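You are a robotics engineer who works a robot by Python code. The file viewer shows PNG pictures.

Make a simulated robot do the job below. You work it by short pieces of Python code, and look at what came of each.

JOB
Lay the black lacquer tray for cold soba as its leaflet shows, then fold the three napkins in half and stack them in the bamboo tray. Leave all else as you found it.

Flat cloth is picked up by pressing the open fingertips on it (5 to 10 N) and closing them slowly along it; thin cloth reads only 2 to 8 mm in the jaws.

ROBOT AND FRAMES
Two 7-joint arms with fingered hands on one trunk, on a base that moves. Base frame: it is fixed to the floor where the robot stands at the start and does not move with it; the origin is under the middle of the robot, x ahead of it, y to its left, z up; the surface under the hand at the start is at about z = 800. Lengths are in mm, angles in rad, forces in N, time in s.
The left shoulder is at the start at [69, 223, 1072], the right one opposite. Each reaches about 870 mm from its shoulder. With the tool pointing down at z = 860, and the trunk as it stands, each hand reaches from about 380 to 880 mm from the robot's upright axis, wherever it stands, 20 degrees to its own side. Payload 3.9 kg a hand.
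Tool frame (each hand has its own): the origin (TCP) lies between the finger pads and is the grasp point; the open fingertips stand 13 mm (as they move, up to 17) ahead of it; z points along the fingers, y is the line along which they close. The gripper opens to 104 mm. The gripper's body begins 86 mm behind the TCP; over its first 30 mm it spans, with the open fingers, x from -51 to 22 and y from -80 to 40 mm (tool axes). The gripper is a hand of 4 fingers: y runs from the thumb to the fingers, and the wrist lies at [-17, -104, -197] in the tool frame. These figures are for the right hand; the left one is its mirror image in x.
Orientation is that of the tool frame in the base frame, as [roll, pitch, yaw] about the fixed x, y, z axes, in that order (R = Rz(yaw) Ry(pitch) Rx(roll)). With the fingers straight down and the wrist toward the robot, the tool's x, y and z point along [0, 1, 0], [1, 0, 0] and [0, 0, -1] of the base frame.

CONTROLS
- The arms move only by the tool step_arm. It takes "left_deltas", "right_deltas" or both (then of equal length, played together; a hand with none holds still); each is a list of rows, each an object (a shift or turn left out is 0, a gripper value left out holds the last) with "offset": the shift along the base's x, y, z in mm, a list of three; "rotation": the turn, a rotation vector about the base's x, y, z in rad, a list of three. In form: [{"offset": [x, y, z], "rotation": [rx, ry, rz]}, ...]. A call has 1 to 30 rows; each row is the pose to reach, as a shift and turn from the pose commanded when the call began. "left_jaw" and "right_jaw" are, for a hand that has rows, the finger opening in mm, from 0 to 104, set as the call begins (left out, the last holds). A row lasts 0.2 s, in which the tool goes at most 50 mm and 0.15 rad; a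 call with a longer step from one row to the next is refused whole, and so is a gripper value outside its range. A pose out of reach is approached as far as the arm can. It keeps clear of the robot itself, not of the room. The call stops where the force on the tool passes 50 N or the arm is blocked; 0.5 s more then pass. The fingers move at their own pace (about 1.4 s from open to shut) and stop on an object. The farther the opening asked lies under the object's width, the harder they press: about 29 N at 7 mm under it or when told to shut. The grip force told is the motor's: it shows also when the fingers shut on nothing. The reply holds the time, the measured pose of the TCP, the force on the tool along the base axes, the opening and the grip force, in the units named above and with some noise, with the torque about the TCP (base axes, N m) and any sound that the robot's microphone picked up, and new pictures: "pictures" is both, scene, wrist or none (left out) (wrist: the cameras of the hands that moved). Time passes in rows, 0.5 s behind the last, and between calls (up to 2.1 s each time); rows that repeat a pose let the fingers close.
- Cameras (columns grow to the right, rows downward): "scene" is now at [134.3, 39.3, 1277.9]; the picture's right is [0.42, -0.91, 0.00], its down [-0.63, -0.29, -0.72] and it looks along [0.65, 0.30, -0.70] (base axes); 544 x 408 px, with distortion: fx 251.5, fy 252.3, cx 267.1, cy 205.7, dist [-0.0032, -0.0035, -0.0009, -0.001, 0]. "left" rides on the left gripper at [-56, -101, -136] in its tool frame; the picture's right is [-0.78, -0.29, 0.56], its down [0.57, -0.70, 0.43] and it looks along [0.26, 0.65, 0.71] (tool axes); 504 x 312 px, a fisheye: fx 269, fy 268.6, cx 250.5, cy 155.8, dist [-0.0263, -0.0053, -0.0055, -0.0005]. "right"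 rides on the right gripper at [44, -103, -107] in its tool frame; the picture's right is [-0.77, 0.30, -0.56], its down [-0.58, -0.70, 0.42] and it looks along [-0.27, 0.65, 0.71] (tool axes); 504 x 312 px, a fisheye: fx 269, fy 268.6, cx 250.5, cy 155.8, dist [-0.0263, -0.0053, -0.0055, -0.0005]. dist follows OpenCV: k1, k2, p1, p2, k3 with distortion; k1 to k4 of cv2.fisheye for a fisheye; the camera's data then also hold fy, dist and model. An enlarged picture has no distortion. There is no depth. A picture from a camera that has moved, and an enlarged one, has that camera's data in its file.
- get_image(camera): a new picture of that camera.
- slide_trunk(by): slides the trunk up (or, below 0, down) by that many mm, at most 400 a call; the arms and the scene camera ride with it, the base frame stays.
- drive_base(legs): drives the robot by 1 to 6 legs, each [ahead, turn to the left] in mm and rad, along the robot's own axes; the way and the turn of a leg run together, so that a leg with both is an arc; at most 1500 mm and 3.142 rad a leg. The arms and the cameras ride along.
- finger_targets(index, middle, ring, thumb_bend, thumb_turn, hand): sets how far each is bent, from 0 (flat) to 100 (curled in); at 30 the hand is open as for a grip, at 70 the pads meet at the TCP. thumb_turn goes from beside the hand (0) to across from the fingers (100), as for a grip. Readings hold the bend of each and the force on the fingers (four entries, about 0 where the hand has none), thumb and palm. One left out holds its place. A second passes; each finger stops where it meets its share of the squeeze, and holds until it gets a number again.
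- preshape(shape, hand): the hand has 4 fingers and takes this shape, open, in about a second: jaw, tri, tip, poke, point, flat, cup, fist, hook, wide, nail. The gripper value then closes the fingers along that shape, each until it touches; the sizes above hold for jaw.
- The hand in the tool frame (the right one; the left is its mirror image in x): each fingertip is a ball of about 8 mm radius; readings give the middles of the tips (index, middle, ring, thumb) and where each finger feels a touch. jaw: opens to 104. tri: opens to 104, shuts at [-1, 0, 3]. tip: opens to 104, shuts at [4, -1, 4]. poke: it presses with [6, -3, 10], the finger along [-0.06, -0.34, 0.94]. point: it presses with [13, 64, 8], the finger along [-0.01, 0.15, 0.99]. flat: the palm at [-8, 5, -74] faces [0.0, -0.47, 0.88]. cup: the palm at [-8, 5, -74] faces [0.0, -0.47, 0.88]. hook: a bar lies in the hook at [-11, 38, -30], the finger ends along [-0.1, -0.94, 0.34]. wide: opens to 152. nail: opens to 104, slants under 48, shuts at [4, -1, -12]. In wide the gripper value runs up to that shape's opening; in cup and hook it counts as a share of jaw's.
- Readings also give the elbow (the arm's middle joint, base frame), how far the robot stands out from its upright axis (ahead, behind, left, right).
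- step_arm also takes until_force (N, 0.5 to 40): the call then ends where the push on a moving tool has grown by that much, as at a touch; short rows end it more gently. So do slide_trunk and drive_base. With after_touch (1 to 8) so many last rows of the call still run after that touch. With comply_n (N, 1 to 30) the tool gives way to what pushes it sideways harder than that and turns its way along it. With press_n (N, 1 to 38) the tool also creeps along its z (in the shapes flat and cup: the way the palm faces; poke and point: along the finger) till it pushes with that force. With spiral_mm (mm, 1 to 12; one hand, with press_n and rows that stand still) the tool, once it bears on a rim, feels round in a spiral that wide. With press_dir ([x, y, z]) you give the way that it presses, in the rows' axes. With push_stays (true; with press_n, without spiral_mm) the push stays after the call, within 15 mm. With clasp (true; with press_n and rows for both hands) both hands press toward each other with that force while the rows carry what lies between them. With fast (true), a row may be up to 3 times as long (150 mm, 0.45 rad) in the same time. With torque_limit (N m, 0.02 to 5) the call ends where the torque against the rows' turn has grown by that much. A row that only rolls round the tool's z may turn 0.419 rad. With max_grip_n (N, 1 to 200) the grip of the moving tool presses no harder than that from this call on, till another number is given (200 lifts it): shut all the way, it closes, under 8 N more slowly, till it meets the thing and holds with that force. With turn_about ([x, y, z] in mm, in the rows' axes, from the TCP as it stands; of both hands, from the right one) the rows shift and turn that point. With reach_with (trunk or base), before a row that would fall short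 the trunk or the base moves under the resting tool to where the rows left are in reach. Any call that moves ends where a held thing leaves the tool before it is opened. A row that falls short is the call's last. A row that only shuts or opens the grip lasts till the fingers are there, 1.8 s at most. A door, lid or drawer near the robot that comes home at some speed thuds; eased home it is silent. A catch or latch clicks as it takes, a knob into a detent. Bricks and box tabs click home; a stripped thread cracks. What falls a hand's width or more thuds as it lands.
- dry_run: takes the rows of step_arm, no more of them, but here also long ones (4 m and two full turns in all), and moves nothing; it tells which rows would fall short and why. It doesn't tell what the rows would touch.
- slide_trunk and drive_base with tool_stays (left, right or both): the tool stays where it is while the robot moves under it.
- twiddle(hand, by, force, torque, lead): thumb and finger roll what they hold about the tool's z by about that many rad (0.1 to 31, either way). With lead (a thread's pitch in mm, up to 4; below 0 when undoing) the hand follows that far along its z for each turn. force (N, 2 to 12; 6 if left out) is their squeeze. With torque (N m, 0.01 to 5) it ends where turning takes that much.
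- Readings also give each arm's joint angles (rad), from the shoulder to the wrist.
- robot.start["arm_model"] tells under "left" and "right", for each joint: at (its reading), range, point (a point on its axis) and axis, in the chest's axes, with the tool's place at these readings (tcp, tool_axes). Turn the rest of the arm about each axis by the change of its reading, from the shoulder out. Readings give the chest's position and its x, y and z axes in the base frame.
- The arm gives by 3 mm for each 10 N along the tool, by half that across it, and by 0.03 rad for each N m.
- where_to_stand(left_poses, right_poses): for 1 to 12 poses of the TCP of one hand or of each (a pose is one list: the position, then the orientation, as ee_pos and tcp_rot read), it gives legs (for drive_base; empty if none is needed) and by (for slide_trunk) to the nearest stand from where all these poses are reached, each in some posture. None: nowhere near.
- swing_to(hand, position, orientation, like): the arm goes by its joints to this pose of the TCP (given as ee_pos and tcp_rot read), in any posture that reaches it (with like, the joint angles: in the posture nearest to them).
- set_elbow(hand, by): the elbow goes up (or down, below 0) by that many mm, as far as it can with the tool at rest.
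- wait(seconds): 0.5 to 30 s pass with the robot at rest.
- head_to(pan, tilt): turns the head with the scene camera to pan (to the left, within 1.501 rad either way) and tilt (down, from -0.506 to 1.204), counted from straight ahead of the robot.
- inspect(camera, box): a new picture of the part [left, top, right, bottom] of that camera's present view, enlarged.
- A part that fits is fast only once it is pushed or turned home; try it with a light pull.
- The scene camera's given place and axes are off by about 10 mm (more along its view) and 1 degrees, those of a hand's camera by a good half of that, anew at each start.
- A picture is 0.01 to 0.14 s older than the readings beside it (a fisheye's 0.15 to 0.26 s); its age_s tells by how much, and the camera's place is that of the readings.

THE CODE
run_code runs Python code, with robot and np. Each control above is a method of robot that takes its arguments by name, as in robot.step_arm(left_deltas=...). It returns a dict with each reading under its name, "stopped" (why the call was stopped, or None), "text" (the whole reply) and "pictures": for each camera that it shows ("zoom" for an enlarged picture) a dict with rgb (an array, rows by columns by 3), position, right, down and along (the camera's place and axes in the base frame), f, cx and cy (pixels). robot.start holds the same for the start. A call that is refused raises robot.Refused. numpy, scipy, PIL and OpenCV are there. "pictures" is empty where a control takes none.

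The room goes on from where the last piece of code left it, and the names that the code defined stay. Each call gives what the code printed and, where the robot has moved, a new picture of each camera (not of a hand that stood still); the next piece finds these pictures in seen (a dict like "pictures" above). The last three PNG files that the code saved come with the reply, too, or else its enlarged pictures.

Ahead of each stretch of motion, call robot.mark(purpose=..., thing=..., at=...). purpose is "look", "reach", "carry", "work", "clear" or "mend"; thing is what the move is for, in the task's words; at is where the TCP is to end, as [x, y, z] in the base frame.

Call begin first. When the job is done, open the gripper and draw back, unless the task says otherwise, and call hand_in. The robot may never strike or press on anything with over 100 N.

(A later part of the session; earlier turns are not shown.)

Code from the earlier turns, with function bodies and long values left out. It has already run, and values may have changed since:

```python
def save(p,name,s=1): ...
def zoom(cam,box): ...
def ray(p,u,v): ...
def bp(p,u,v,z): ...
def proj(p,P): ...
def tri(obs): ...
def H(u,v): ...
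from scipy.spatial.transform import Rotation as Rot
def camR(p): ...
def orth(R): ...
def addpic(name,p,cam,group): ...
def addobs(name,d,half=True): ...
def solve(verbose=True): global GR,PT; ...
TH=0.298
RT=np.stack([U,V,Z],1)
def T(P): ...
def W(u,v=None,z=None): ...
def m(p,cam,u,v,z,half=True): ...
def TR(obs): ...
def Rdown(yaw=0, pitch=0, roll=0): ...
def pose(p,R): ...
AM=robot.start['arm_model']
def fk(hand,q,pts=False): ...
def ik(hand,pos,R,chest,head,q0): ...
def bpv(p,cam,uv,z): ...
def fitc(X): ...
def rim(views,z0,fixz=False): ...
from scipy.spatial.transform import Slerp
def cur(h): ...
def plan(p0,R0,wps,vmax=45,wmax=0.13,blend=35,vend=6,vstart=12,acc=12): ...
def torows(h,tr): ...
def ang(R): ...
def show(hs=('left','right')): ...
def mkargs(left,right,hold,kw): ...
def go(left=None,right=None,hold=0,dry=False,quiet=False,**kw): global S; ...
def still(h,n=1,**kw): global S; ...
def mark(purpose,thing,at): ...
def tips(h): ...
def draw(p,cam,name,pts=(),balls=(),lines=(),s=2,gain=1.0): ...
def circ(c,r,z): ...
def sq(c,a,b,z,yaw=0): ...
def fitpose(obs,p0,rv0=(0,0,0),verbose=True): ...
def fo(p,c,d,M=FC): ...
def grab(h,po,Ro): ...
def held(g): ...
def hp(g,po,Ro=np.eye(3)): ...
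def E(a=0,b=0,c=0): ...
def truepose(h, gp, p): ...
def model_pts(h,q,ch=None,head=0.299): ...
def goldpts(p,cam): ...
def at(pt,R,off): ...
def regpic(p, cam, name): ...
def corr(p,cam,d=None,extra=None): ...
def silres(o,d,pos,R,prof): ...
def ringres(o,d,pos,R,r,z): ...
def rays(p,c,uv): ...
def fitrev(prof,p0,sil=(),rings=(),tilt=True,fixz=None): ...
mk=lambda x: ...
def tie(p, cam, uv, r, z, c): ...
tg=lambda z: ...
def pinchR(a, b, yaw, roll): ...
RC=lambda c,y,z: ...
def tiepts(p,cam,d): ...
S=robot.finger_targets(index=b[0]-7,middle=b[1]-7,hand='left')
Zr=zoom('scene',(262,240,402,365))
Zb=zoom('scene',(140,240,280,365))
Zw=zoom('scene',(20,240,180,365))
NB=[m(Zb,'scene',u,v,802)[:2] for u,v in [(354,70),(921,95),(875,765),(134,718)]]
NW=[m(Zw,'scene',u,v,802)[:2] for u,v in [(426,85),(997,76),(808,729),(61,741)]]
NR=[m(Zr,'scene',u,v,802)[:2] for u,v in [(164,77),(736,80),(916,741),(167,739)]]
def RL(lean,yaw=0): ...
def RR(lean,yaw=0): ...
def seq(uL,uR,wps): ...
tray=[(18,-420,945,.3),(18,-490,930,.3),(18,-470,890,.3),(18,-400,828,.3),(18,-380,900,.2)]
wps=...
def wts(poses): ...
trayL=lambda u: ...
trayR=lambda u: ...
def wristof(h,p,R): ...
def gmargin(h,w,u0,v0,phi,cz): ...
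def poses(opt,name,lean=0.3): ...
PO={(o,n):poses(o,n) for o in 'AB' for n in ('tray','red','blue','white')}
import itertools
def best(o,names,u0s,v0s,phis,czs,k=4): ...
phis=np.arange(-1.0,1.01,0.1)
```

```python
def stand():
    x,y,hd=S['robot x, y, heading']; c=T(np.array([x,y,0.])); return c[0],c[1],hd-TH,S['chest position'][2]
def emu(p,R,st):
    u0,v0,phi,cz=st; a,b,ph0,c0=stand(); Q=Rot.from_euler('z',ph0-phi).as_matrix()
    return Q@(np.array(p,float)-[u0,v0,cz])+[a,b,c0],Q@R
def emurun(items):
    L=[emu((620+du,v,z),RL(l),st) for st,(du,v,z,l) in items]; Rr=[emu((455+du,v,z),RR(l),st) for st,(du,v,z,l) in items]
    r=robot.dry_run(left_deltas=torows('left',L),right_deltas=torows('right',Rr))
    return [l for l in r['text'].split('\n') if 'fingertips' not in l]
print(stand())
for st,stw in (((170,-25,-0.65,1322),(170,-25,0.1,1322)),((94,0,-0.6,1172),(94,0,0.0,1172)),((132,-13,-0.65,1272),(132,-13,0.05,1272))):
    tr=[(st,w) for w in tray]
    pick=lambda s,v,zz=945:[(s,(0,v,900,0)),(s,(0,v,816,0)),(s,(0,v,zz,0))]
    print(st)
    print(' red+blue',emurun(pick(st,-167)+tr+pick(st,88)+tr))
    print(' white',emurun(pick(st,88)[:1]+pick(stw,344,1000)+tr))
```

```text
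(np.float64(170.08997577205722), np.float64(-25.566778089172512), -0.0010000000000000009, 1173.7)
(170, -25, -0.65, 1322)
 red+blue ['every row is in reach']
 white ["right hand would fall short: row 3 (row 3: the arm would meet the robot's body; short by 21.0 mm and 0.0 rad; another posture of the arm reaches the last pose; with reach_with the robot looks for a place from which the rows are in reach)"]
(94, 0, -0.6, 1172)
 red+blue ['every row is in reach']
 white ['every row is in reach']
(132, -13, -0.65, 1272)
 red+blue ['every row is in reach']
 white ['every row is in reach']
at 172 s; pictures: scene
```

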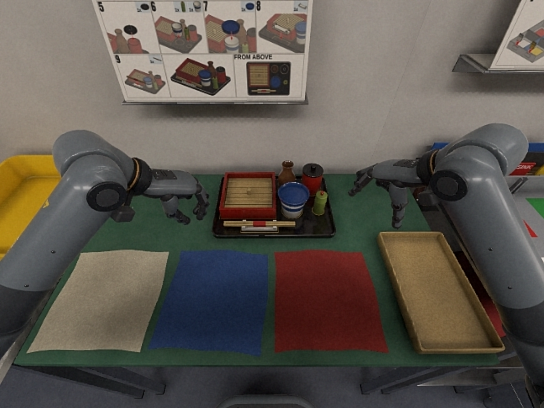

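```python
def chain(st,items,q):
    out=[]
    for s,(du,v,z,l) in items:
        ch=W(np.array([s[0],s[1],s[3]],float)); row=[]
        for h,u,R in (('left',620,RL(l)),('right',455,RR(l))):
            q[h],e,er,el,wr=ik(h,W(np.array([u+du,v,z],float)),R,ch,TH+s[2],q[h]); lo,hi=np.array(AM[h]['range']).T
            mg=np.minimum(q[h]-lo,hi-q[h]); row.append(f"{h[0]} e{e:.0f} el{el.round().astype(int)} wr{wr.round().astype(int)} mg{mg.min():.2f}(j{mg.argmin()+1})")
        print((du,v,z,l),' | '.join(row))
for st,stw in (((94,0,-0.6,1172),(94,0,0.0,1172)),((132,-13,-0.65,1272),(132,-13,0.05,1272))):
    print(st); q={h:np.array(S[h+'_joint angles']) for h in ('left','right')}
    tr=[(st,w) for w in tray[1:4:2]]
    chain(st,pick(st,-167)[:2]+tr+pick(st,88)[1:]+pick(stw,344,1000)[1:],q)
```

```text
(94, 0, -0.6, 1172)
(0, -167, 900, 0) l e0 el[478 228 977] wr[ 637  -63 1097] mg0.42(j4) | r e0 el[ 164 -364  952] wr[ 472 -271 1097] mg0.23(j6)
(0, -167, 816, 0) l e0 el[454 233 957] wr[ 637  -63 1013] mg0.54(j4) | r e0 el[ 139 -358  936] wr[ 472 -271 1013] mg0.38(j6)
(18, -490, 930, 0.3) l e0 el[ 489  -25 1040] wr[ 655 -332 1087] mg0.55(j2) | r e0 el[ 158 -464 1051] wr[ 490 -532 1149] mg0.07(j6)
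(18, -400, 828, 0.3) l e0 el[475  60 968] wr[ 655 -242  985] mg0.69(j2) | r e0 el[ 141 -432  996] wr[ 490 -442 1047] mg0.25(j6)
(0, 88, 816, 0) l e0 el[318 328 950] wr[ 637  192 1013] mg0.35(j4) | r e0 el[ 202 -229  937] wr[ 472  -16 1013] mg0.21(j2)
(0, 88, 945, 0) l e0 el[363 339 973] wr[ 637  192 1142] mg0.21(j4) | r e0 el[ 238 -212  967] wr[ 472  -16 1142] mg0.10(j2)
(0, 344, 816, 0) l e0 el[290 398 975] wr[ 637  448 1013] mg0.24(j6) | r e0 el[330 -79 975] wr[ 472  240 1013] mg0.05(j2)
(0, 344, 1000, 0) l e0 el[ 320  436 1042] wr[ 637  448 1197] mg0.05(j6) | r e0 el[ 381  -62 1041] wr[ 472  240 1197] mg0.05(j2)
(132, -13, -0.65, 1272)
(0, -167, 900, 0) l e0 el[ 471  245 1054] wr[ 637  -63 1097] mg0.39(j4) | r e0 el[ 140 -364 1025] wr[ 472 -271 1097] mg0.39(j6)
(0, -167, 816, 0) l e0 el[ 454  236 1039] wr[ 637  -63 1013] mg0.58(j4) | r e0 el[ 129 -353 1016] wr[ 472 -271 1013] mg0.55(j6)
(18, -490, 930, 0.3) l e0 el[ 502  -16 1079] wr[ 655 -332 1087] mg0.55(j2) | r e0 el[ 145 -466 1113] wr[ 490 -532 1149] mg0.25(j6)
(18, -400, 828, 0.3) l e0 el[ 483   61 1033] wr[ 655 -242  985] mg0.67(j2) | r e0 el[ 139 -427 1067] wr[ 490 -442 1047] mg0.44(j6)
(0, 88, 816, 0) l e0 el[ 322  339 1075] wr[ 637  192 1013] mg0.43(j4) | r e0 el[ 185 -219 1012] wr[ 472  -16 1013] mg0.20(j2)
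(0, 88, 945, 0) l e0 el[ 329  360 1101] wr[ 637  192 1142] mg0.17(j4) | r e0 el[ 206 -213 1024] wr[ 472  -16 1142] mg0.14(j2)
(0, 344, 816, 0) l e0 el[ 293  381 1056] wr[ 637  448 1013] mg0.40(j6) | r e0 el[ 349  -85 1056] wr[ 472  240 1013] mg0.05(j2)
(0, 344, 1000, 0) l e0 el[ 301  416 1093] wr[ 637  448 1197] mg0.13(j6) | r e0 el[ 379  -78 1082] wr[ 472  240 1197] mg0.05(j2)
at 172 s; pictures: none, as the robot has not moved
```

```python
mark('reach','red napkin',(620,-169,816))
S=robot.slide_trunk(by=100); show()
S=robot.drive_base(legs=[[-40,-0.65]]); show(); print(stand())
S=robot.head_to(pan=0.35,tilt=0.95); save(S['pictures']['scene'],'s1.png',2); P1=S['pictures']['scene']; print(T(P1['position']))
```

```text
left [ 649.9  130.  1059.7] yaw -0.904 z-axis(0.004,-0.008) F [ 0.6 -0.5 -0.3] M [ 0.05  0.07 -0.03] gap 14.0 grip 0.0 ff [0.1, 0.0, 0.0, 0.1, 0.0, 0.0] elbow [ 341.  394. 1083.]
right [ 670.5 -270.1 1069.8] yaw 0.557 z-axis(0.002,-0.001) F [0.1 0.2 0.1] M [-0.04  0.01 -0.03] gap 94.3 grip 0.0 ff [0.0, 0.1, 0.1, 0.0, 0.1, 0.0] elbow [ 317. -441. 1069.]
left [ 609.7 -180.4 1059.6] yaw -1.555 z-axis(-0.002,-0.009) F [ 0.1 -0.6 -0.4] M [ 0.05  0.02 -0.02] gap 14.0 grip 0.1 ff [0.0, 0.0, 0.0, 0.1, 0.0, 0.0] elbow [ 524.  217. 1084.]
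right [ 383.2 -511.3 1070. ] yaw -0.094 z-axis(0.001,-0.002) F [-0.1  0.1  0. ] M [-0.01  0.   -0.02] gap 94.3 grip 0.0 ff [0.0, 0.0, 0.1, 0.0, 0.1, 0.0] elbow [  -3. -433. 1069.]
(np.float64(132.98572063827473), np.float64(-14.90262078692047), -0.6459999999999999, 1273.4)
[ 250.455  -67.721 1463.7  ]
at 177 s; pictures: scene, right, left, s1.png
```

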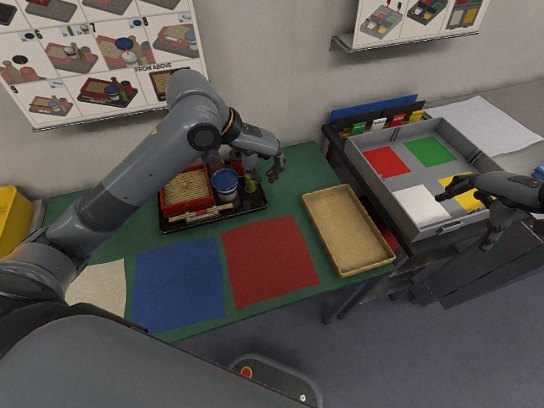

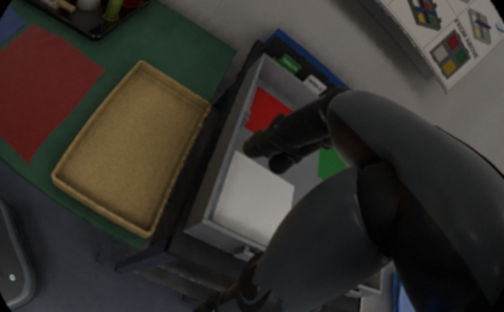

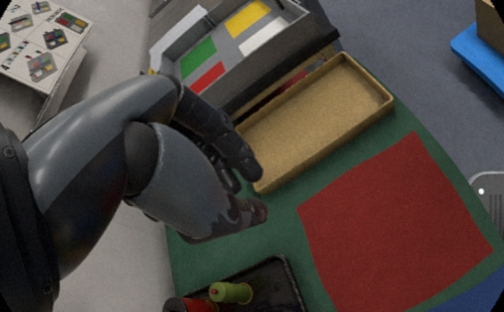

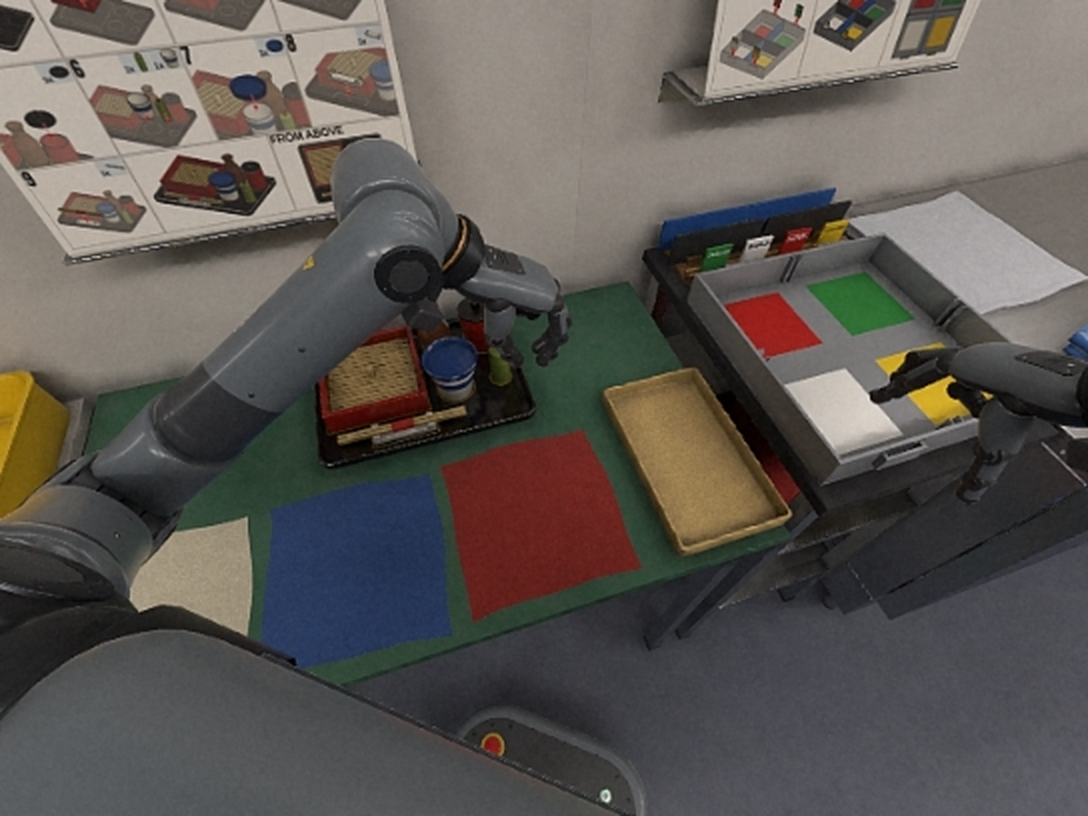

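```python
Z1=zoom('scene',(205,175,405,325))
ln=[[tuple(p)+(802,) for p in N+[N[0]]] for N in (NR,NB)]
rim=[(700,-337,829),(699,-505,829),(417,-502,829),(417,-336,829),(700,-337,829)]
draw(Z1,'scene','a.png',lines=ln+[rim])
draw(seen['left'],'left','b.png',pts=[tuple(p)+(802,) for p in NR]+rim,gain=1.4)
draw(seen['right'],'right','c.png',pts=[tuple(p)+(802,) for p in NR]+rim,gain=1.4)
```

```text
at 177 s; pictures: a.png, b.png, c.png
```

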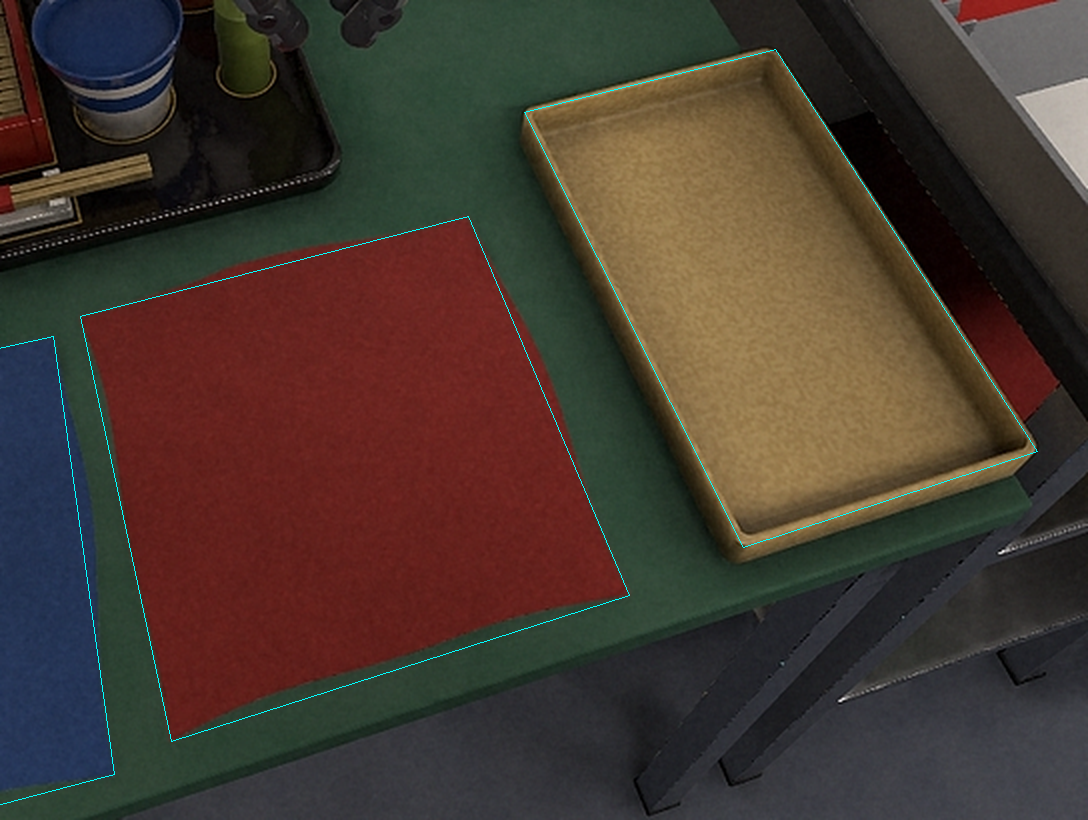

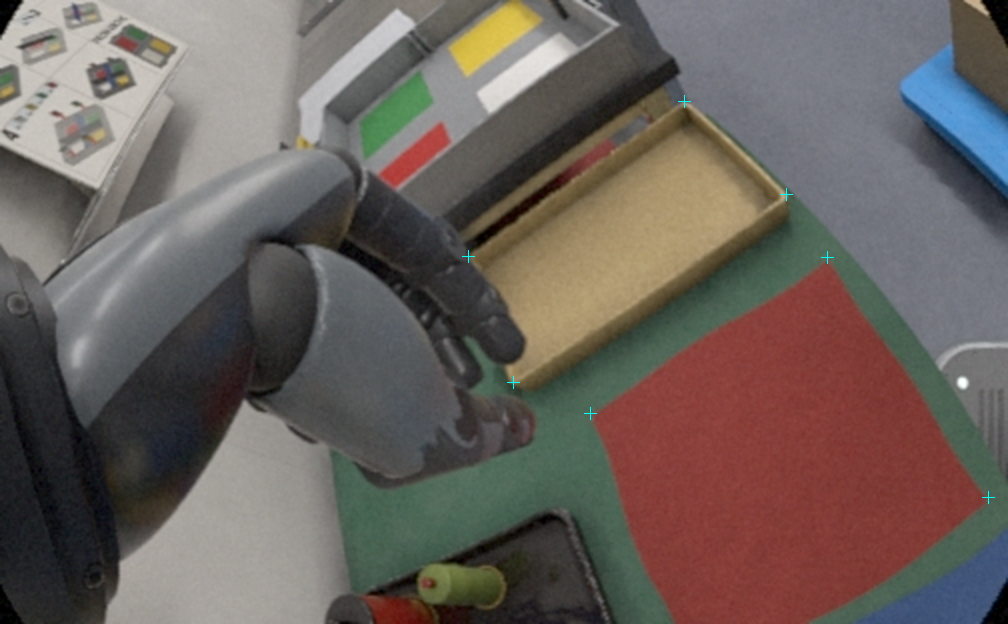

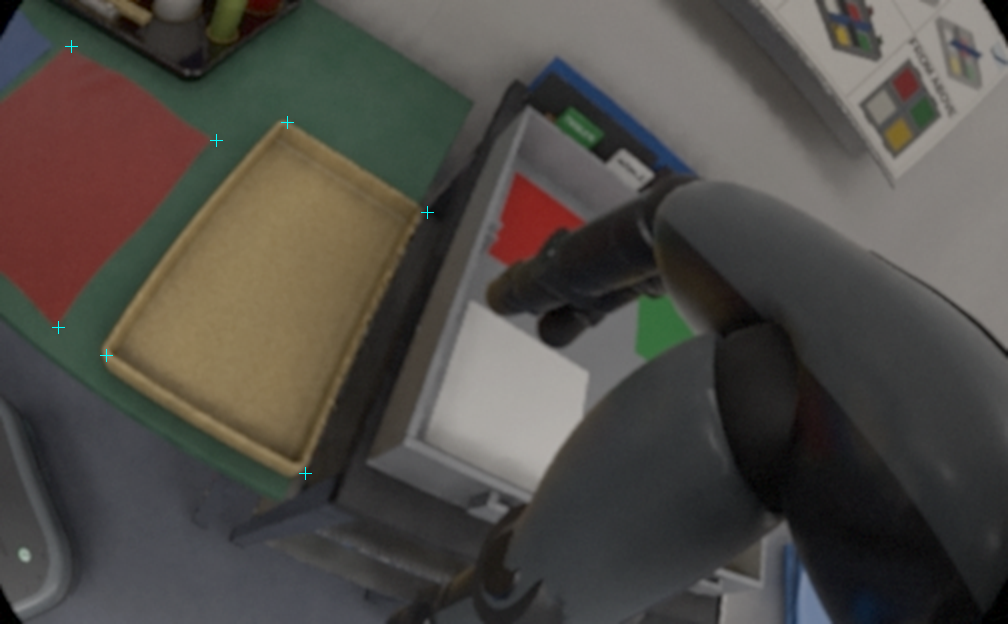

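```python
def line(N,uL,uR):
    N=np.array(N); a=(N[2]+N[3])/2; b=(N[0]+N[1])/2; d=(b-a)/np.linalg.norm(b-a); yaw=float(np.arctan2(d[1],d[0]))
    return b-d*uL,a+d*uR,yaw
pL,pR,yw=line(NR,38,36); print(pL,pR,yw)
def RL(lean,yaw=0): return Rdown(-np.pi/2+yaw,lean)
def RR(lean,yaw=0): return Rdown(np.pi/2+yaw,-lean)
GL=Rdown(-np.pi/2+yw,0.035); GR=Rdown(np.pi/2+yw,0.035)
def go2(left,right,hold=0,dry=False,quiet=False,**kw):
    # both hands arrive together: the shorter plan is stretched over the longer one's rows
    global S
    pk={k:kw.pop(k) for k in ('vmax','wmax','blend','vend','vstart','acc') if k in kw}
    trs={h:plan(*cur(h),w,**pk) for h,w in (('left',left),('right',right))}
    n=max(len(t) for t in trs.values()); a={}
    for h,t in trs.items():
        if len(t)<n:
            t0=[cur(h)]+t; s=np.linspace(0,len(t),n+1)[1:]; k=np.arange(len(t0)); sl=Slerp(k,Rot.from_matrix(np.array([x[1] for x in t0])))
            t=[(np.array([np.interp(x,k,[y[0][j] for y in t0]) for j in range(3)]),sl(x).as_matrix()) for x in s]
        a[h+'_deltas']=torows(h,t+[t[-1]]*hold)
    if dry:
        r=robot.dry_run(**a); print(n,'rows',[l for l in r['text'].split('\n') if 'fingertips' not in l]); return
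    S=robot.step_arm(**a,**kw)
    if not quiet: show()
    return S
Lw=[((pL[0],pL[1],842),GL)]; Rw=[((pR[0]-10,pR[1]-25,930),Rdown(np.pi/2-0.15,0.035)),((pR[0],pR[1],842),GR)]
go2(Lw,Rw,dry=True)
mark('reach','red napkin',(pL[0],pL[1],817))
go2(Lw,Rw,left_jaw=60,right_jaw=60,max_grip_n=15)
print(S['left_shape'],S['right_shape']); print(tips('left')); print(tips('right'))
```

```text
[ 619.207 -168.62 ] [ 456.243 -165.491] -0.019200003722482175
17 rows ['every row is in reach']
left [ 619.4 -168.6  841.6] yaw -1.590 z-axis(-0.001,-0.035) F [ 0.4 -0.7 -0.4] M [ 0.06  0.06 -0.05] gap 58.0 grip 0.1 ff [0.0, 0.0, 0.0, 0.0, 0.1, 0.0] elbow [ 454.  241. 1043.]
right [ 456.3 -165.5  841.3] yaw 1.550 z-axis(0.003,0.033) F [ 0.  -0.5  0. ] M [0.07 0.01 0.  ] gap 60.7 grip 0.0 ff [0.0, 0.0, 0.0, 0.0, 0.1, 0.0] elbow [ 134. -379. 1031.]
["left joints allow a turn about the tool's z of: [3.142, -1.396]", "right joints allow a turn about the tool's z of: [2.094, -1.571]"]
tri tri
[[ 609.3 -205.1  840. ]
 [ 629.6 -206.8  839. ]
 [ 649.3 -159.8  895.4]
 [ 620.  -130.2  837.3]]
[[ 447.3 -127.2  838.7]
 [ 468.2 -126.8  838.6]
 [ 486.3 -175.2  894. ]
 [ 456.2 -204.3  837.3]]
at 181 s; pictures: scene, right, left
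```

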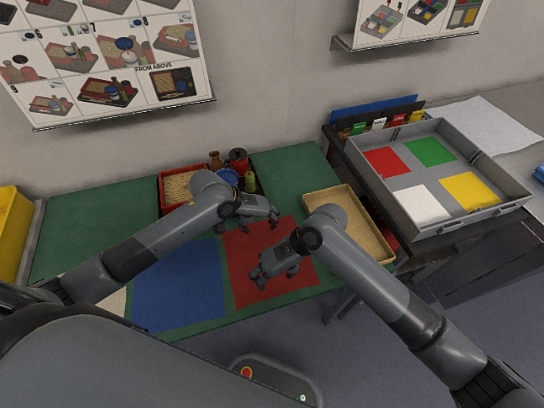

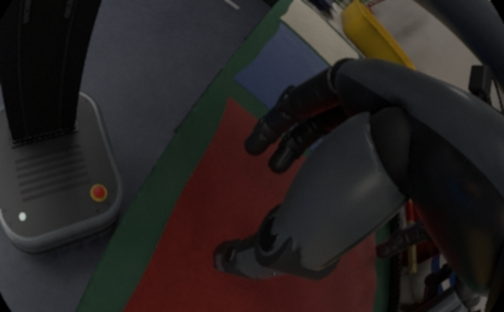

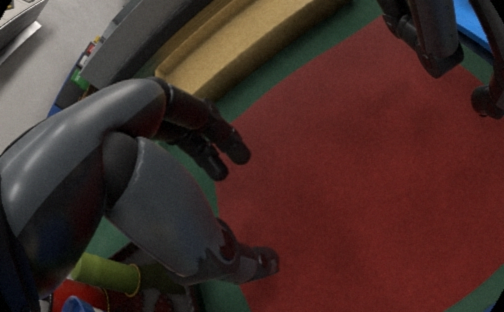

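```python
GL=Rdown(-np.pi/2+yw,0.02); GR=Rdown(np.pi/2+yw,0.02)
go2([((pL[0],pL[1],822),GL)],[((pR[0],pR[1],822),GR)],hold=5,press_n=7)
print(tips('left')); print(tips('right'))
```

```text
left [ 618.9 -169.4  815.1] yaw -1.590 z-axis(0.005,-0.014) F [0.1 0.2 6.5] M [ 0.35  0.07 -0.03] gap 60.0 grip 0.0 ff [0.0, 0.0, 0.1, 0.0, 4.7, 0.0] elbow [ 452.  235. 1038.]
right [ 455.6 -164.2  810.7] yaw 1.548 z-axis(0.001,0.016) F [-0.8 -0.2  6.8] M [-0.22  0.02 -0.04] gap 60.7 grip 0.0 ff [0.0, 0.0, 0.0, 0.0, 0.0, 0.0] elbow [ 134. -373. 1028.]
["left joints allow a turn about the tool's z of: [2.967, -1.396]", "right joints allow a turn about the tool's z of: [1.92, -1.396]"]
[[ 608.9 -205.8  812.7]
 [ 629.1 -207.5  811.8]
 [ 648.5 -161.7  869.2]
 [ 619.7 -129.9  812.1]]
[[ 446.6 -125.9  807.5]
 [ 467.5 -125.6  807.3]
 [ 485.6 -173.1  863.5]
 [ 455.4 -203.1  807.4]]
at 183 s; pictures: scene, right, left
```

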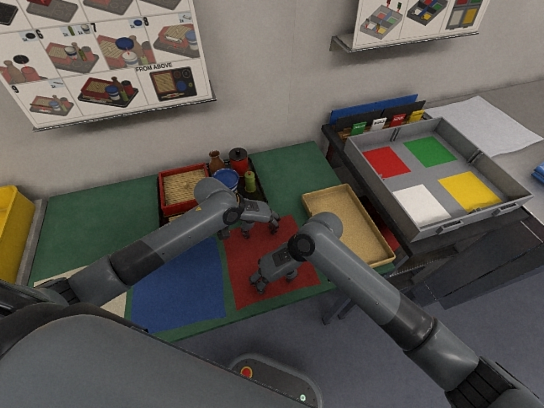

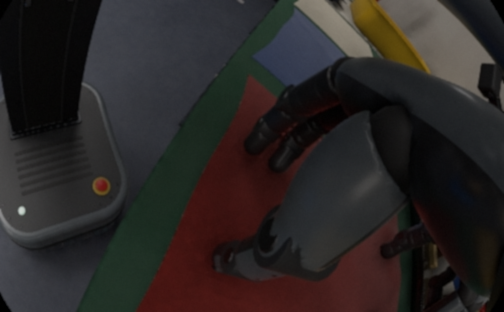

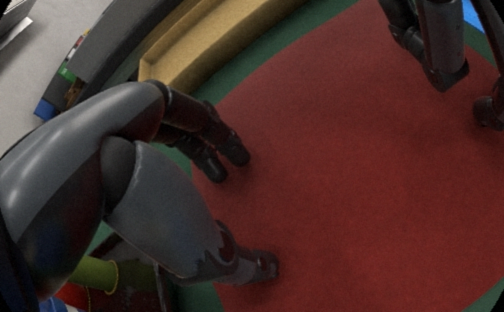

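```python
def tipto(pl,pr,n=4,**kw):
    global S
    a={}
    for h,dp in (('left',pl),('right',pr)):
        R=cur(h)[1]; rv=-R[:,0]*dp
        a[h+'_deltas']=[dict(offset=[0,0,0],rotation=[float(x) for x in rv*min(1,(i+1)/2)]) for i in range(n)]
    S=robot.step_arm(**a,**kw); show()
tipto(-0.035,-0.035,press_n=7)
print(tips('left')); print(tips('right')); print([l for l in S['text'].split('\n') if 'touch' in l])
```

```text
left [ 618.7 -169.7  815.3] yaw -1.590 z-axis(0.004,0.004) F [0.2 0.6 7.9] M [-0.24  0.03 -0.07] gap 59.3 grip 0.1 ff [0.1, 0.0, 0.0, 0.0, 0.1, 0.0] elbow [ 454.  232. 1038.]
right [ 455.7 -163.9  810.2] yaw 1.550 z-axis(-0.000,-0.006) F [-0.6 -0.9  6.3] M [0.27 0.   0.02] gap 60.0 grip 0.1 ff [0.1, 0.0, 0.0, 0.1, 0.0, 0.0] elbow [ 136. -373. 1029.]
["left joints allow a turn about the tool's z of: [2.967, -1.222]", "right joints allow a turn about the tool's z of: [1.92, -1.222]"]
[[ 607.8 -205.9  810.7]
 [ 628.7 -206.8  812.2]
 [ 648.3 -163.   869.5]
 [ 619.2 -130.6  812.7]]
[[ 446.6 -125.7  806.2]
 [ 467.5 -125.4  806. ]
 [ 485.8 -171.6  863.1]
 [ 455.2 -201.5  806.7]]
[]
at 184 s; pictures: scene
```

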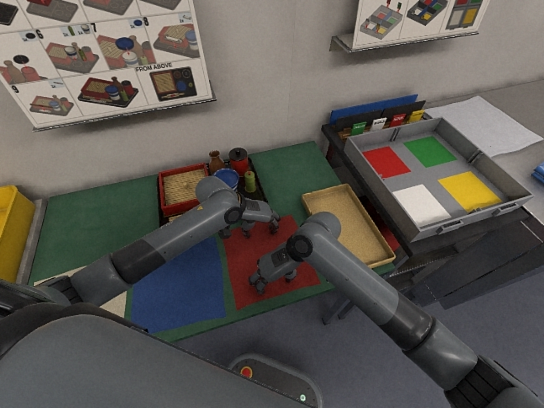

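```python
mark('work','red napkin',(pL[0],pL[1],815))
tipto(0.017,0.016,n=12,press_n=7,left_jaw=0,right_jaw=0,max_grip_n=7.5)
print(tips('left')); print(tips('right'))
```

```text
left [ 618.5 -167.9  815.5] yaw -1.588 z-axis(0.004,0.002) F [-1.2  3.8 10.1] M [0.39 0.05 0.  ] gap 16.6 grip 0.0 ff [0.0, 0.1, 0.0, 0.0, 8.1, 0.0] elbow [ 454.  234. 1038.]
right [ 455.3 -163.6  810. ] yaw 1.553 z-axis(-0.002,0.002) F [-0.   0.9  4. ] M [ 0.09  0.01 -0.02] gap 26.0 grip 7.1 ff [0.0, 0.0, 0.1, 0.0, 0.0, 0.0] elbow [ 137. -374. 1029.]
["left joints allow a turn about the tool's z of: [2.967, -1.222]", "right joints allow a turn about the tool's z of: [1.92, -1.222]"]
[[ 608.5 -196.8  811.1]
 [ 629.8 -168.   811.3]
 [ 648.1 -161.   869.7]
 [ 618.9 -146.1  811.5]]
[[ 447.5 -136.   806.1]
 [ 466.7 -163.   807.8]
 [ 485.8 -171.5  864.7]
 [ 455.1 -189.   807.3]]
at 187 s; pictures: scene, right, left
```

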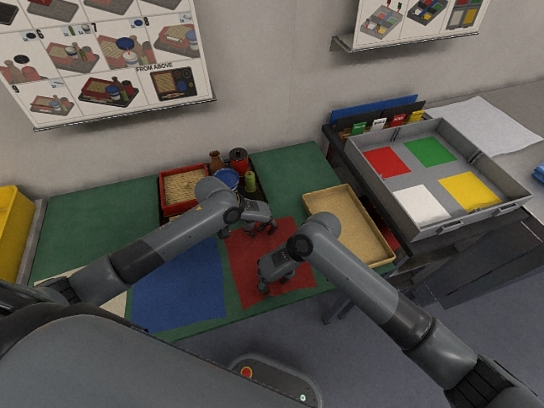

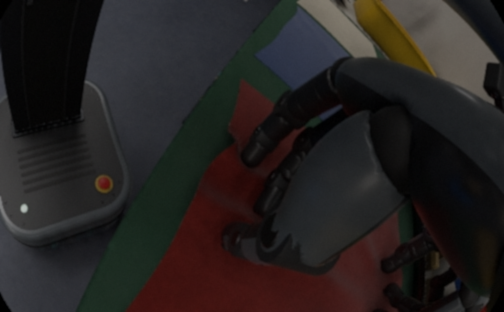

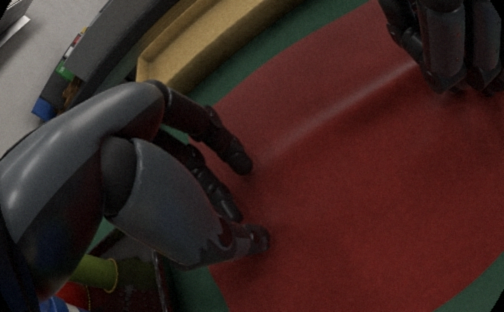

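```python
Z=zoom('scene',(212,205,332,320)); draw(Z,'scene','a.png',lines=[ln[0]],gain=1.4)
draw(seen['left'],'left','b.png',gain=1.7); draw(seen['right'],'right','c.png',gain=1.7)
print(S['text'])
```

```text
time: 186.8
left_ee_pos: [640.5, 21.1, 815.5]
left_tcp_rot: [-3.14, -0.004, 0.281]
left_wrist_force: [-2.3, 3.3, 10.1]
left_mean force: [-0.3, -0.29, 7.86]
left_torque: [0.36, 0.16, 0.0]
left_finger_gap: 16.6
left_grasp_force: 0.0
left_shape: tri
left_bend: [53.0, 72.0, 95.0, 62.0, 100.0]
left_finger forces: [0.0, 0.1, 0.0, 0.0, 8.1, 0.0]
left_fingertips: [[-9.5, 29.1, 4.3], [11.3, -0.1, 4.2], [29.7, -7.5, -54.1], [0.0, -21.8, 4.0]]
left_touch: [-, -, -, [-3.7, -27.4, 14.1]]
left_joint angles: [0.033, 0.667, -0.468, 1.925, 0.846, -1.007, -0.419]
left_elbow: [364.9, 357.0, 1038.1]
right_ee_pos: [483.3, -22.7, 810.0]
right_tcp_rot: [3.14, -0.002, -2.861]
right_wrist_force: [-0.3, 0.9, 4.0]
right_mean force: [-0.25, -0.3, 6.92]
right_torque: [0.08, 0.03, -0.02]
right_finger_gap: 26.0
right_grasp_force: 7.1
right_shape: tri
right_bend: [55.0, 72.0, 96.0, 56.0, 100.0]
right_finger forces: [0.0, 0.0, 0.1, 0.0, 0.0, 0.0]
right_fingertips: [[8.3, 27.5, 4.0], [-11.4, 0.8, 2.2], [-30.5, -7.3, -54.8], [-0.2, -25.4, 2.7]]
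right_joint angles: [0.452, 0.34, -0.998, 1.754, 1.131, -1.361, -1.091]
right_elbow: [240.2, -317.0, 1029.0]
left joints allow a turn about the tool's z of: [2.967, -1.222]
right joints allow a turn about the tool's z of: [1.92, -1.222]
trunk travel left (down, up): [-726.0, 214.0]
robot x, y, heading: [131.4, 24.8, -0.347]
stands out: [540.0, 240.0, 470.0, 350.0]
chest position: [128.8, 26.4, 1273.1]
chest axes: [[0.939, -0.3438, 0.0015], [0.3438, 0.939, 0.0005], [-0.0016, 0.0001, 1.0]]
head pan, tilt: [0.349, 0.949]
at 189 s; pictures: a.png, b.png, c.png
```

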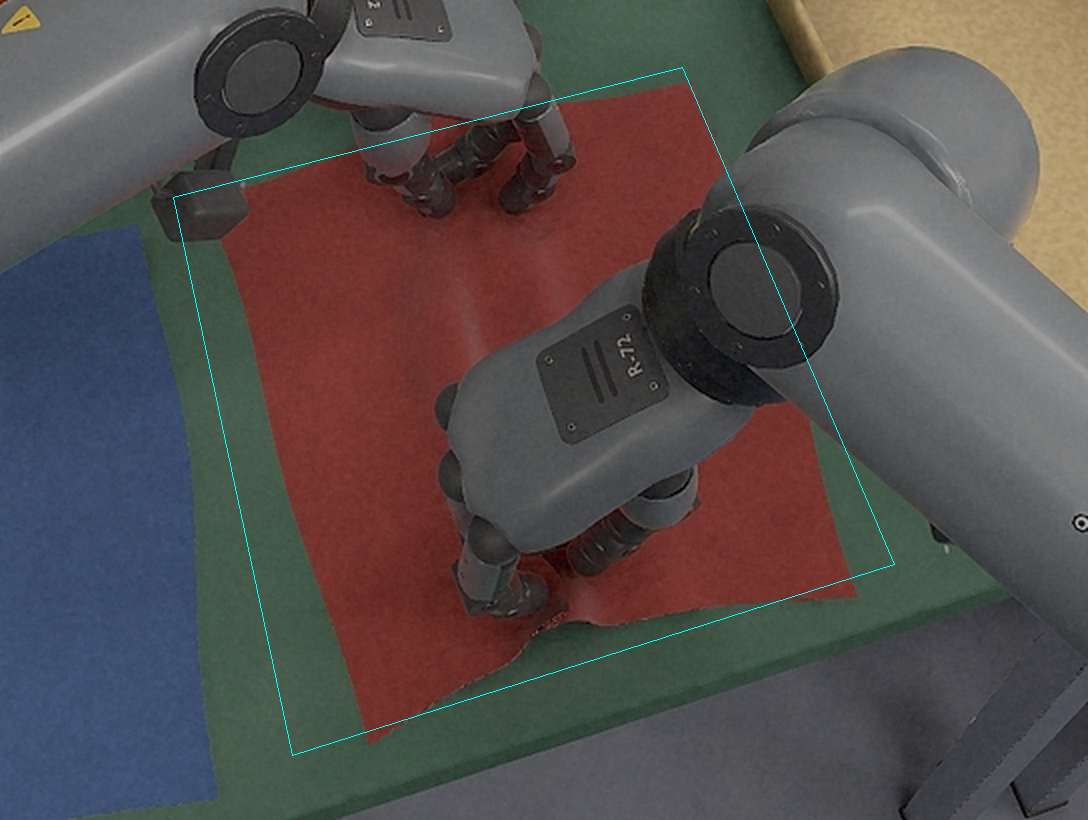

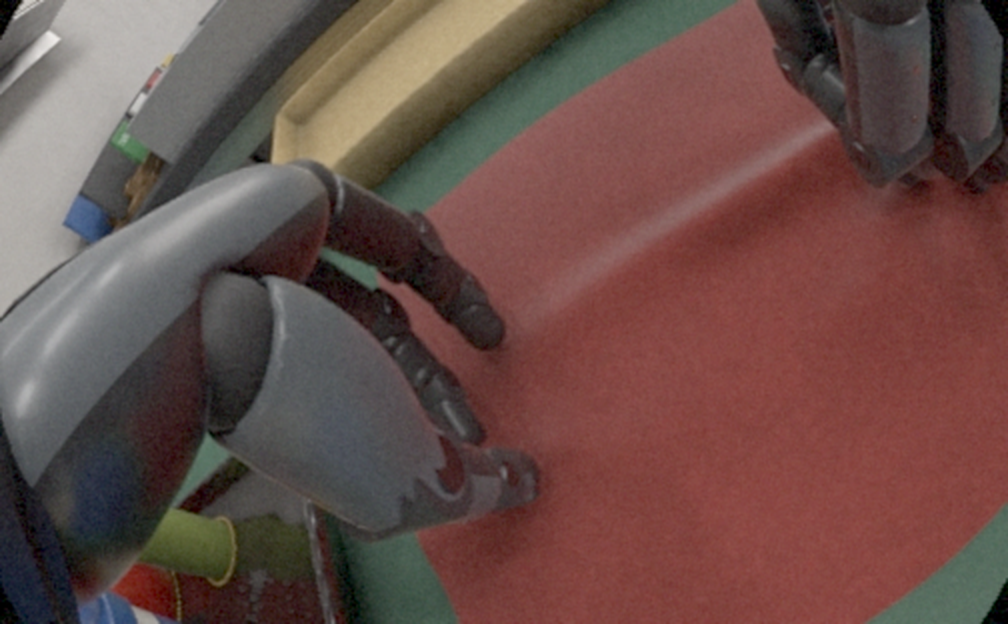

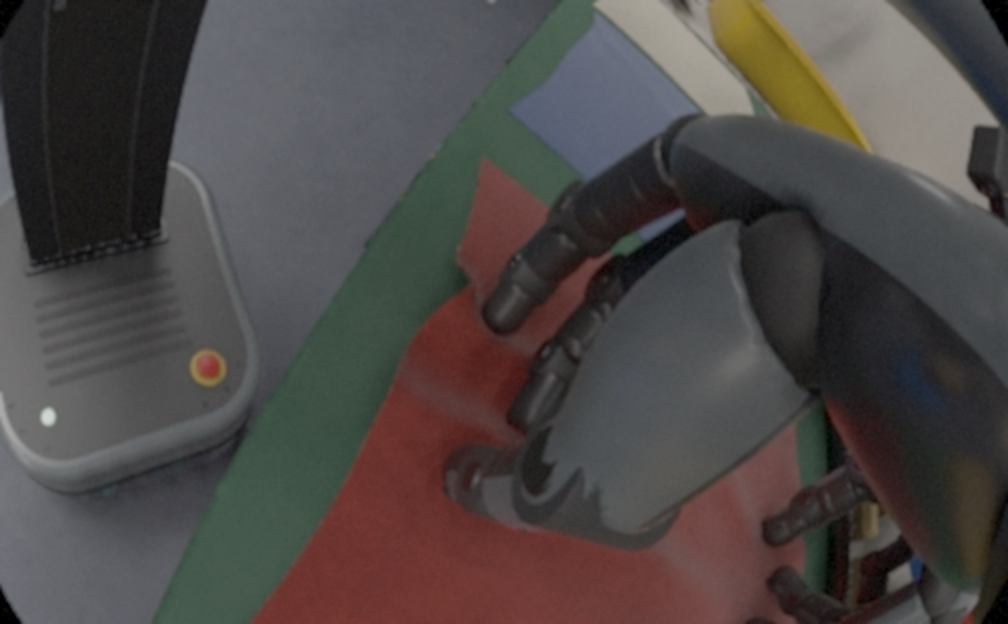

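```python
print([m(Z,'scene',u,v,802)[:2].tolist() for u,v in [(372,743),(857,597),(690,85),(222,240),(285,490),(810,420)]])
Zl=zoom('left',(170,90,330,230)); draw(Zl,'left','a.png',gain=1.9)
Zq=zoom('right',(180,90,340,290)); draw(Zq,'right','b.png',gain=1.9)
Zq2=zoom('right',(340,200,470,312)); draw(Zq2,'right','c.png',gain=1.9)
```

```text
[[416.9, -76.2], [412.2, -262.5], [645.6, -285.4], [632.2, -68.3], [517.3, -68.3], [482.2, -273.6]]
at 189 s; pictures: a.png, b.png, c.png
```

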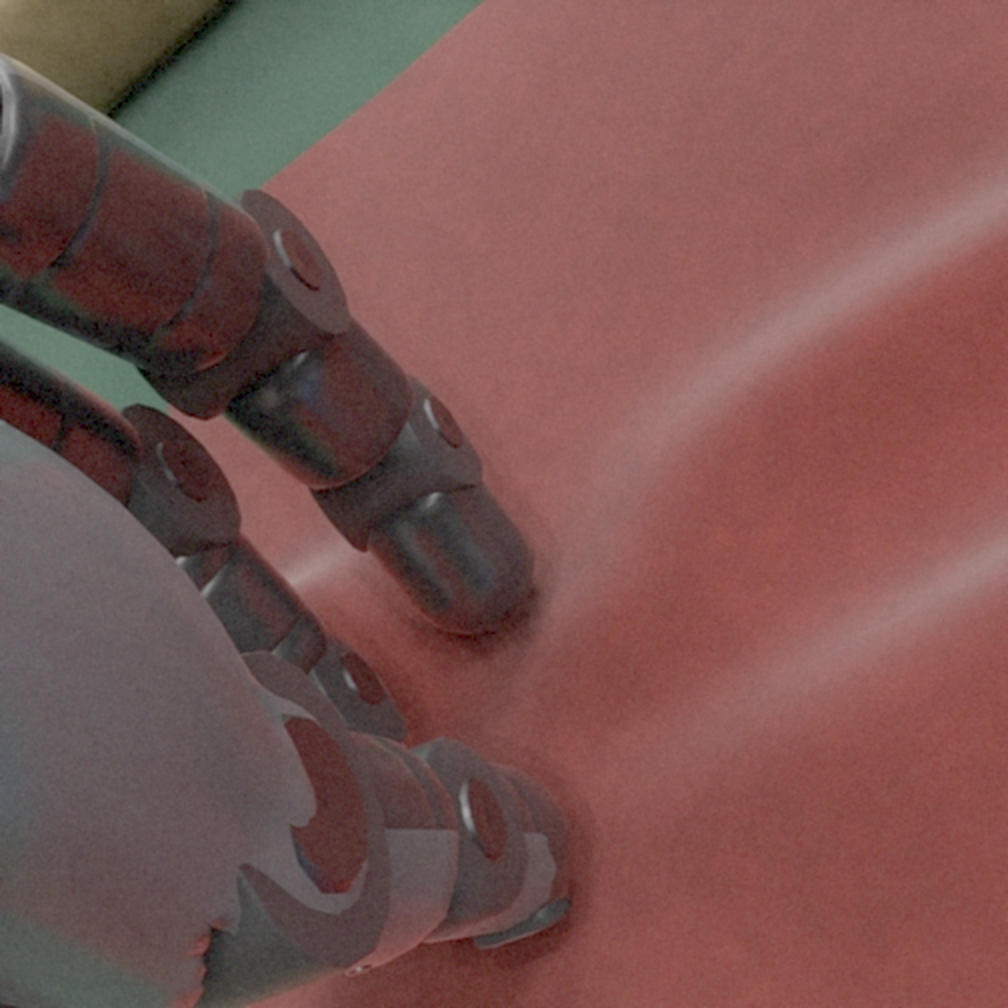

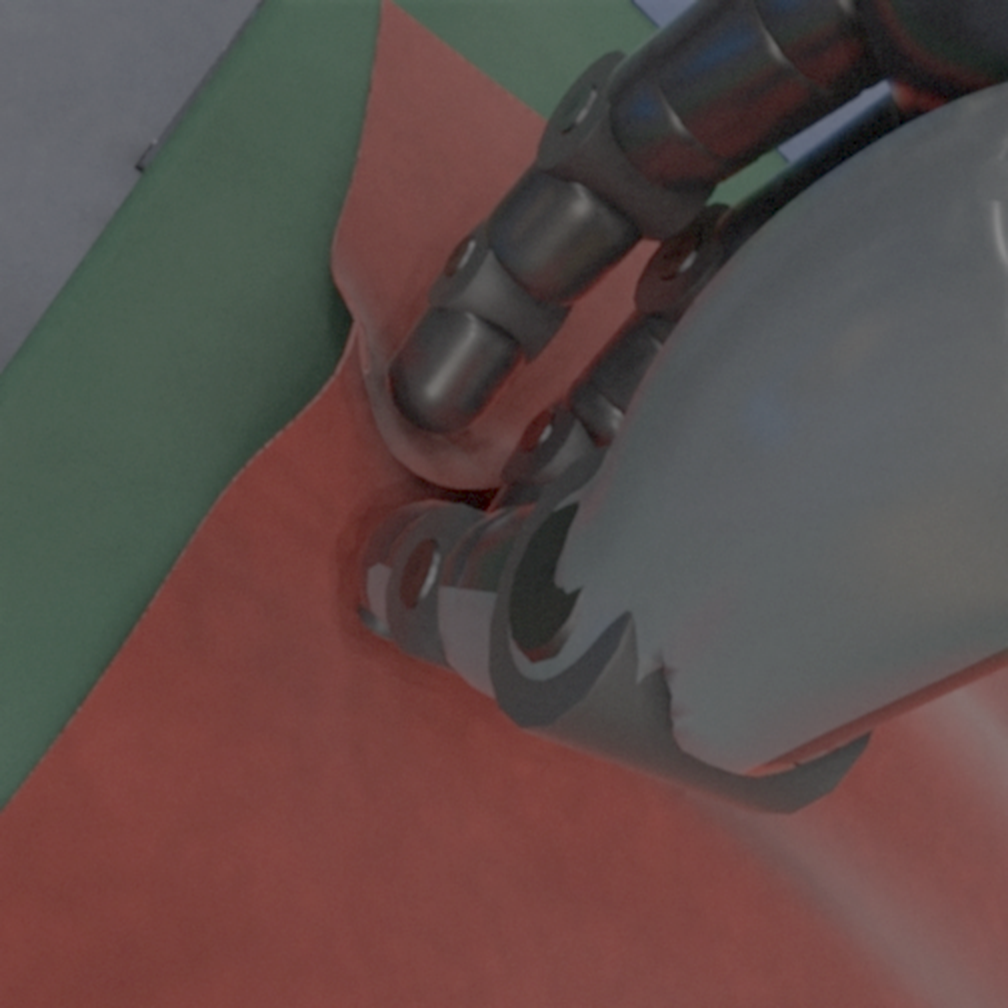

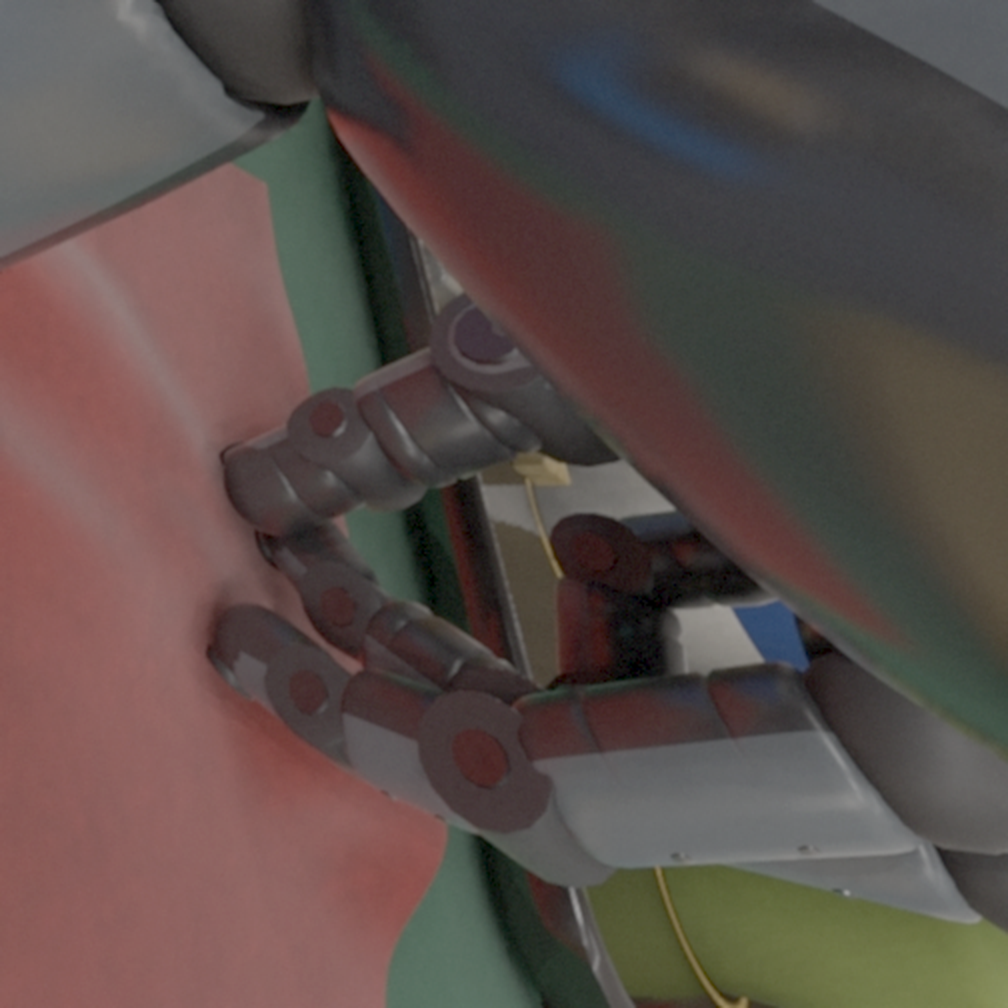

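```python
r=robot.get_image(camera='left'); print(r['text'][:1500])
r=robot.dry_run(left_deltas=[dict(offset=[0,0,0])],right_deltas=[dict(offset=[0,0,0])]); print(r['text'])
for l in r['text'].split('\n'):
    if 'fingertips' in l: print(T(np.array(eval(l.split(': ')[1]))).round())
```

```text
taken
every row is in reach
left fingertips at the last pose, as now bent (base frame): [[639.0, -6.0, 808.0], [652.0, 23.0, 808.0], [668.0, 35.0, 872.0], [639.0, 27.0, 808.0]]
right fingertips at the last pose, as now bent (base frame): [[472.0, -12.0, 804.0], [496.0, -25.0, 805.0], [515.0, -20.0, 871.0], [486.0, -35.0, 806.0]]
Traceback (most recent call last):
  File "code107", line 4, in <module>
    if 'fingertips' in l: print(T(np.array(eval(l.split(': ')[1]))).round())
                                ~^^^^^^^^^^^^^^^^^^^^^^^^^^^^^^^^^^
  File "code9", line 5, in T
    def T(P): return RT.T@np.array(P,float)
                     ~~~~^~~~~~~~~~~~~~~~~~
ValueError: matmul: Input operand 1 has a mismatch in its core dimension 0, with gufunc signature (n?,k),(k,m?)->(n?,m?) (size 4 is different from 3)
at 189 s; pictures: scene, right, left
```

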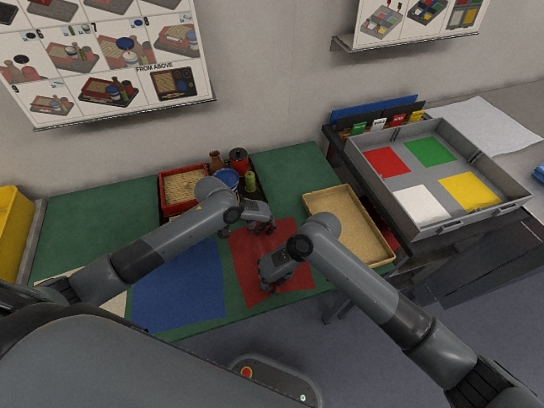

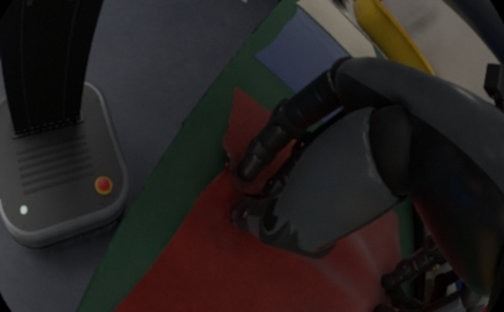

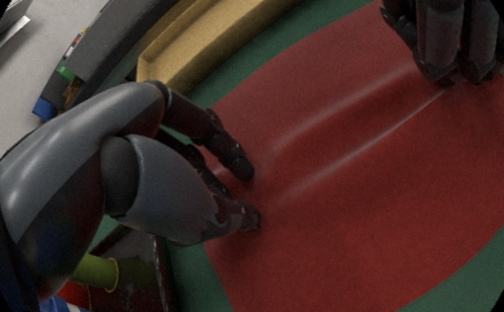

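```python
mark('mend','red napkin',(pL[0],pL[1],815))
tipto(0,0,n=6,press_n=5,left_jaw=66,right_jaw=66,max_grip_n=200)
print(tips('left')); print(tips('right')); print(S['left_touch'],S['right_touch'])
Z=zoom('scene',(212,205,332,320)); draw(Z,'scene','a.png',lines=[ln[0]],gain=1.4)
```

```text
left [ 618.6 -170.4  814.9] yaw -1.589 z-axis(0.003,-0.011) F [ 0.9 -2.4  3.8] M [-0.02  0.04 -0.02] gap 39.8 grip 1.3 ff [0.0, 0.0, 0.0, 0.0, 1.6, 0.0] elbow [ 452.  233. 1038.]
right [ 456.1 -163.3  809.8] yaw 1.553 z-axis(-0.004,0.006) F [0.2 1.6 7.3] M [0.   0.04 0.  ] gap 33.1 grip 0.1 ff [0.0, 0.0, 0.1, 0.0, 0.1, 0.1] elbow [ 137. -373. 1029.]
["left joints allow a turn about the tool's z of: [2.967, -1.222]", "right joints allow a turn about the tool's z of: [1.92, -1.222]"]
[[ 609.4 -196.2  812.1]
 [ 629.1 -202.   811.2]
 [ 648.7 -163.5  876. ]
 [ 618.2 -146.6  812.6]]
[[ 446.6 -138.6  805.8]
 [ 467.4 -137.2  807.6]
 [ 486.8 -172.   866.3]
 [ 456.  -185.7  807.9]]
Traceback (most recent call last):
  File "code108", line 3, in <module>
    print(tips('left')); print(tips('right')); print(S['left_touch'],S['right_touch'])
                                                                     ~^^^^^^^^^^^^^^^
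KeyError: 'right_touch'
at 191 s; pictures: scene, right, left
```

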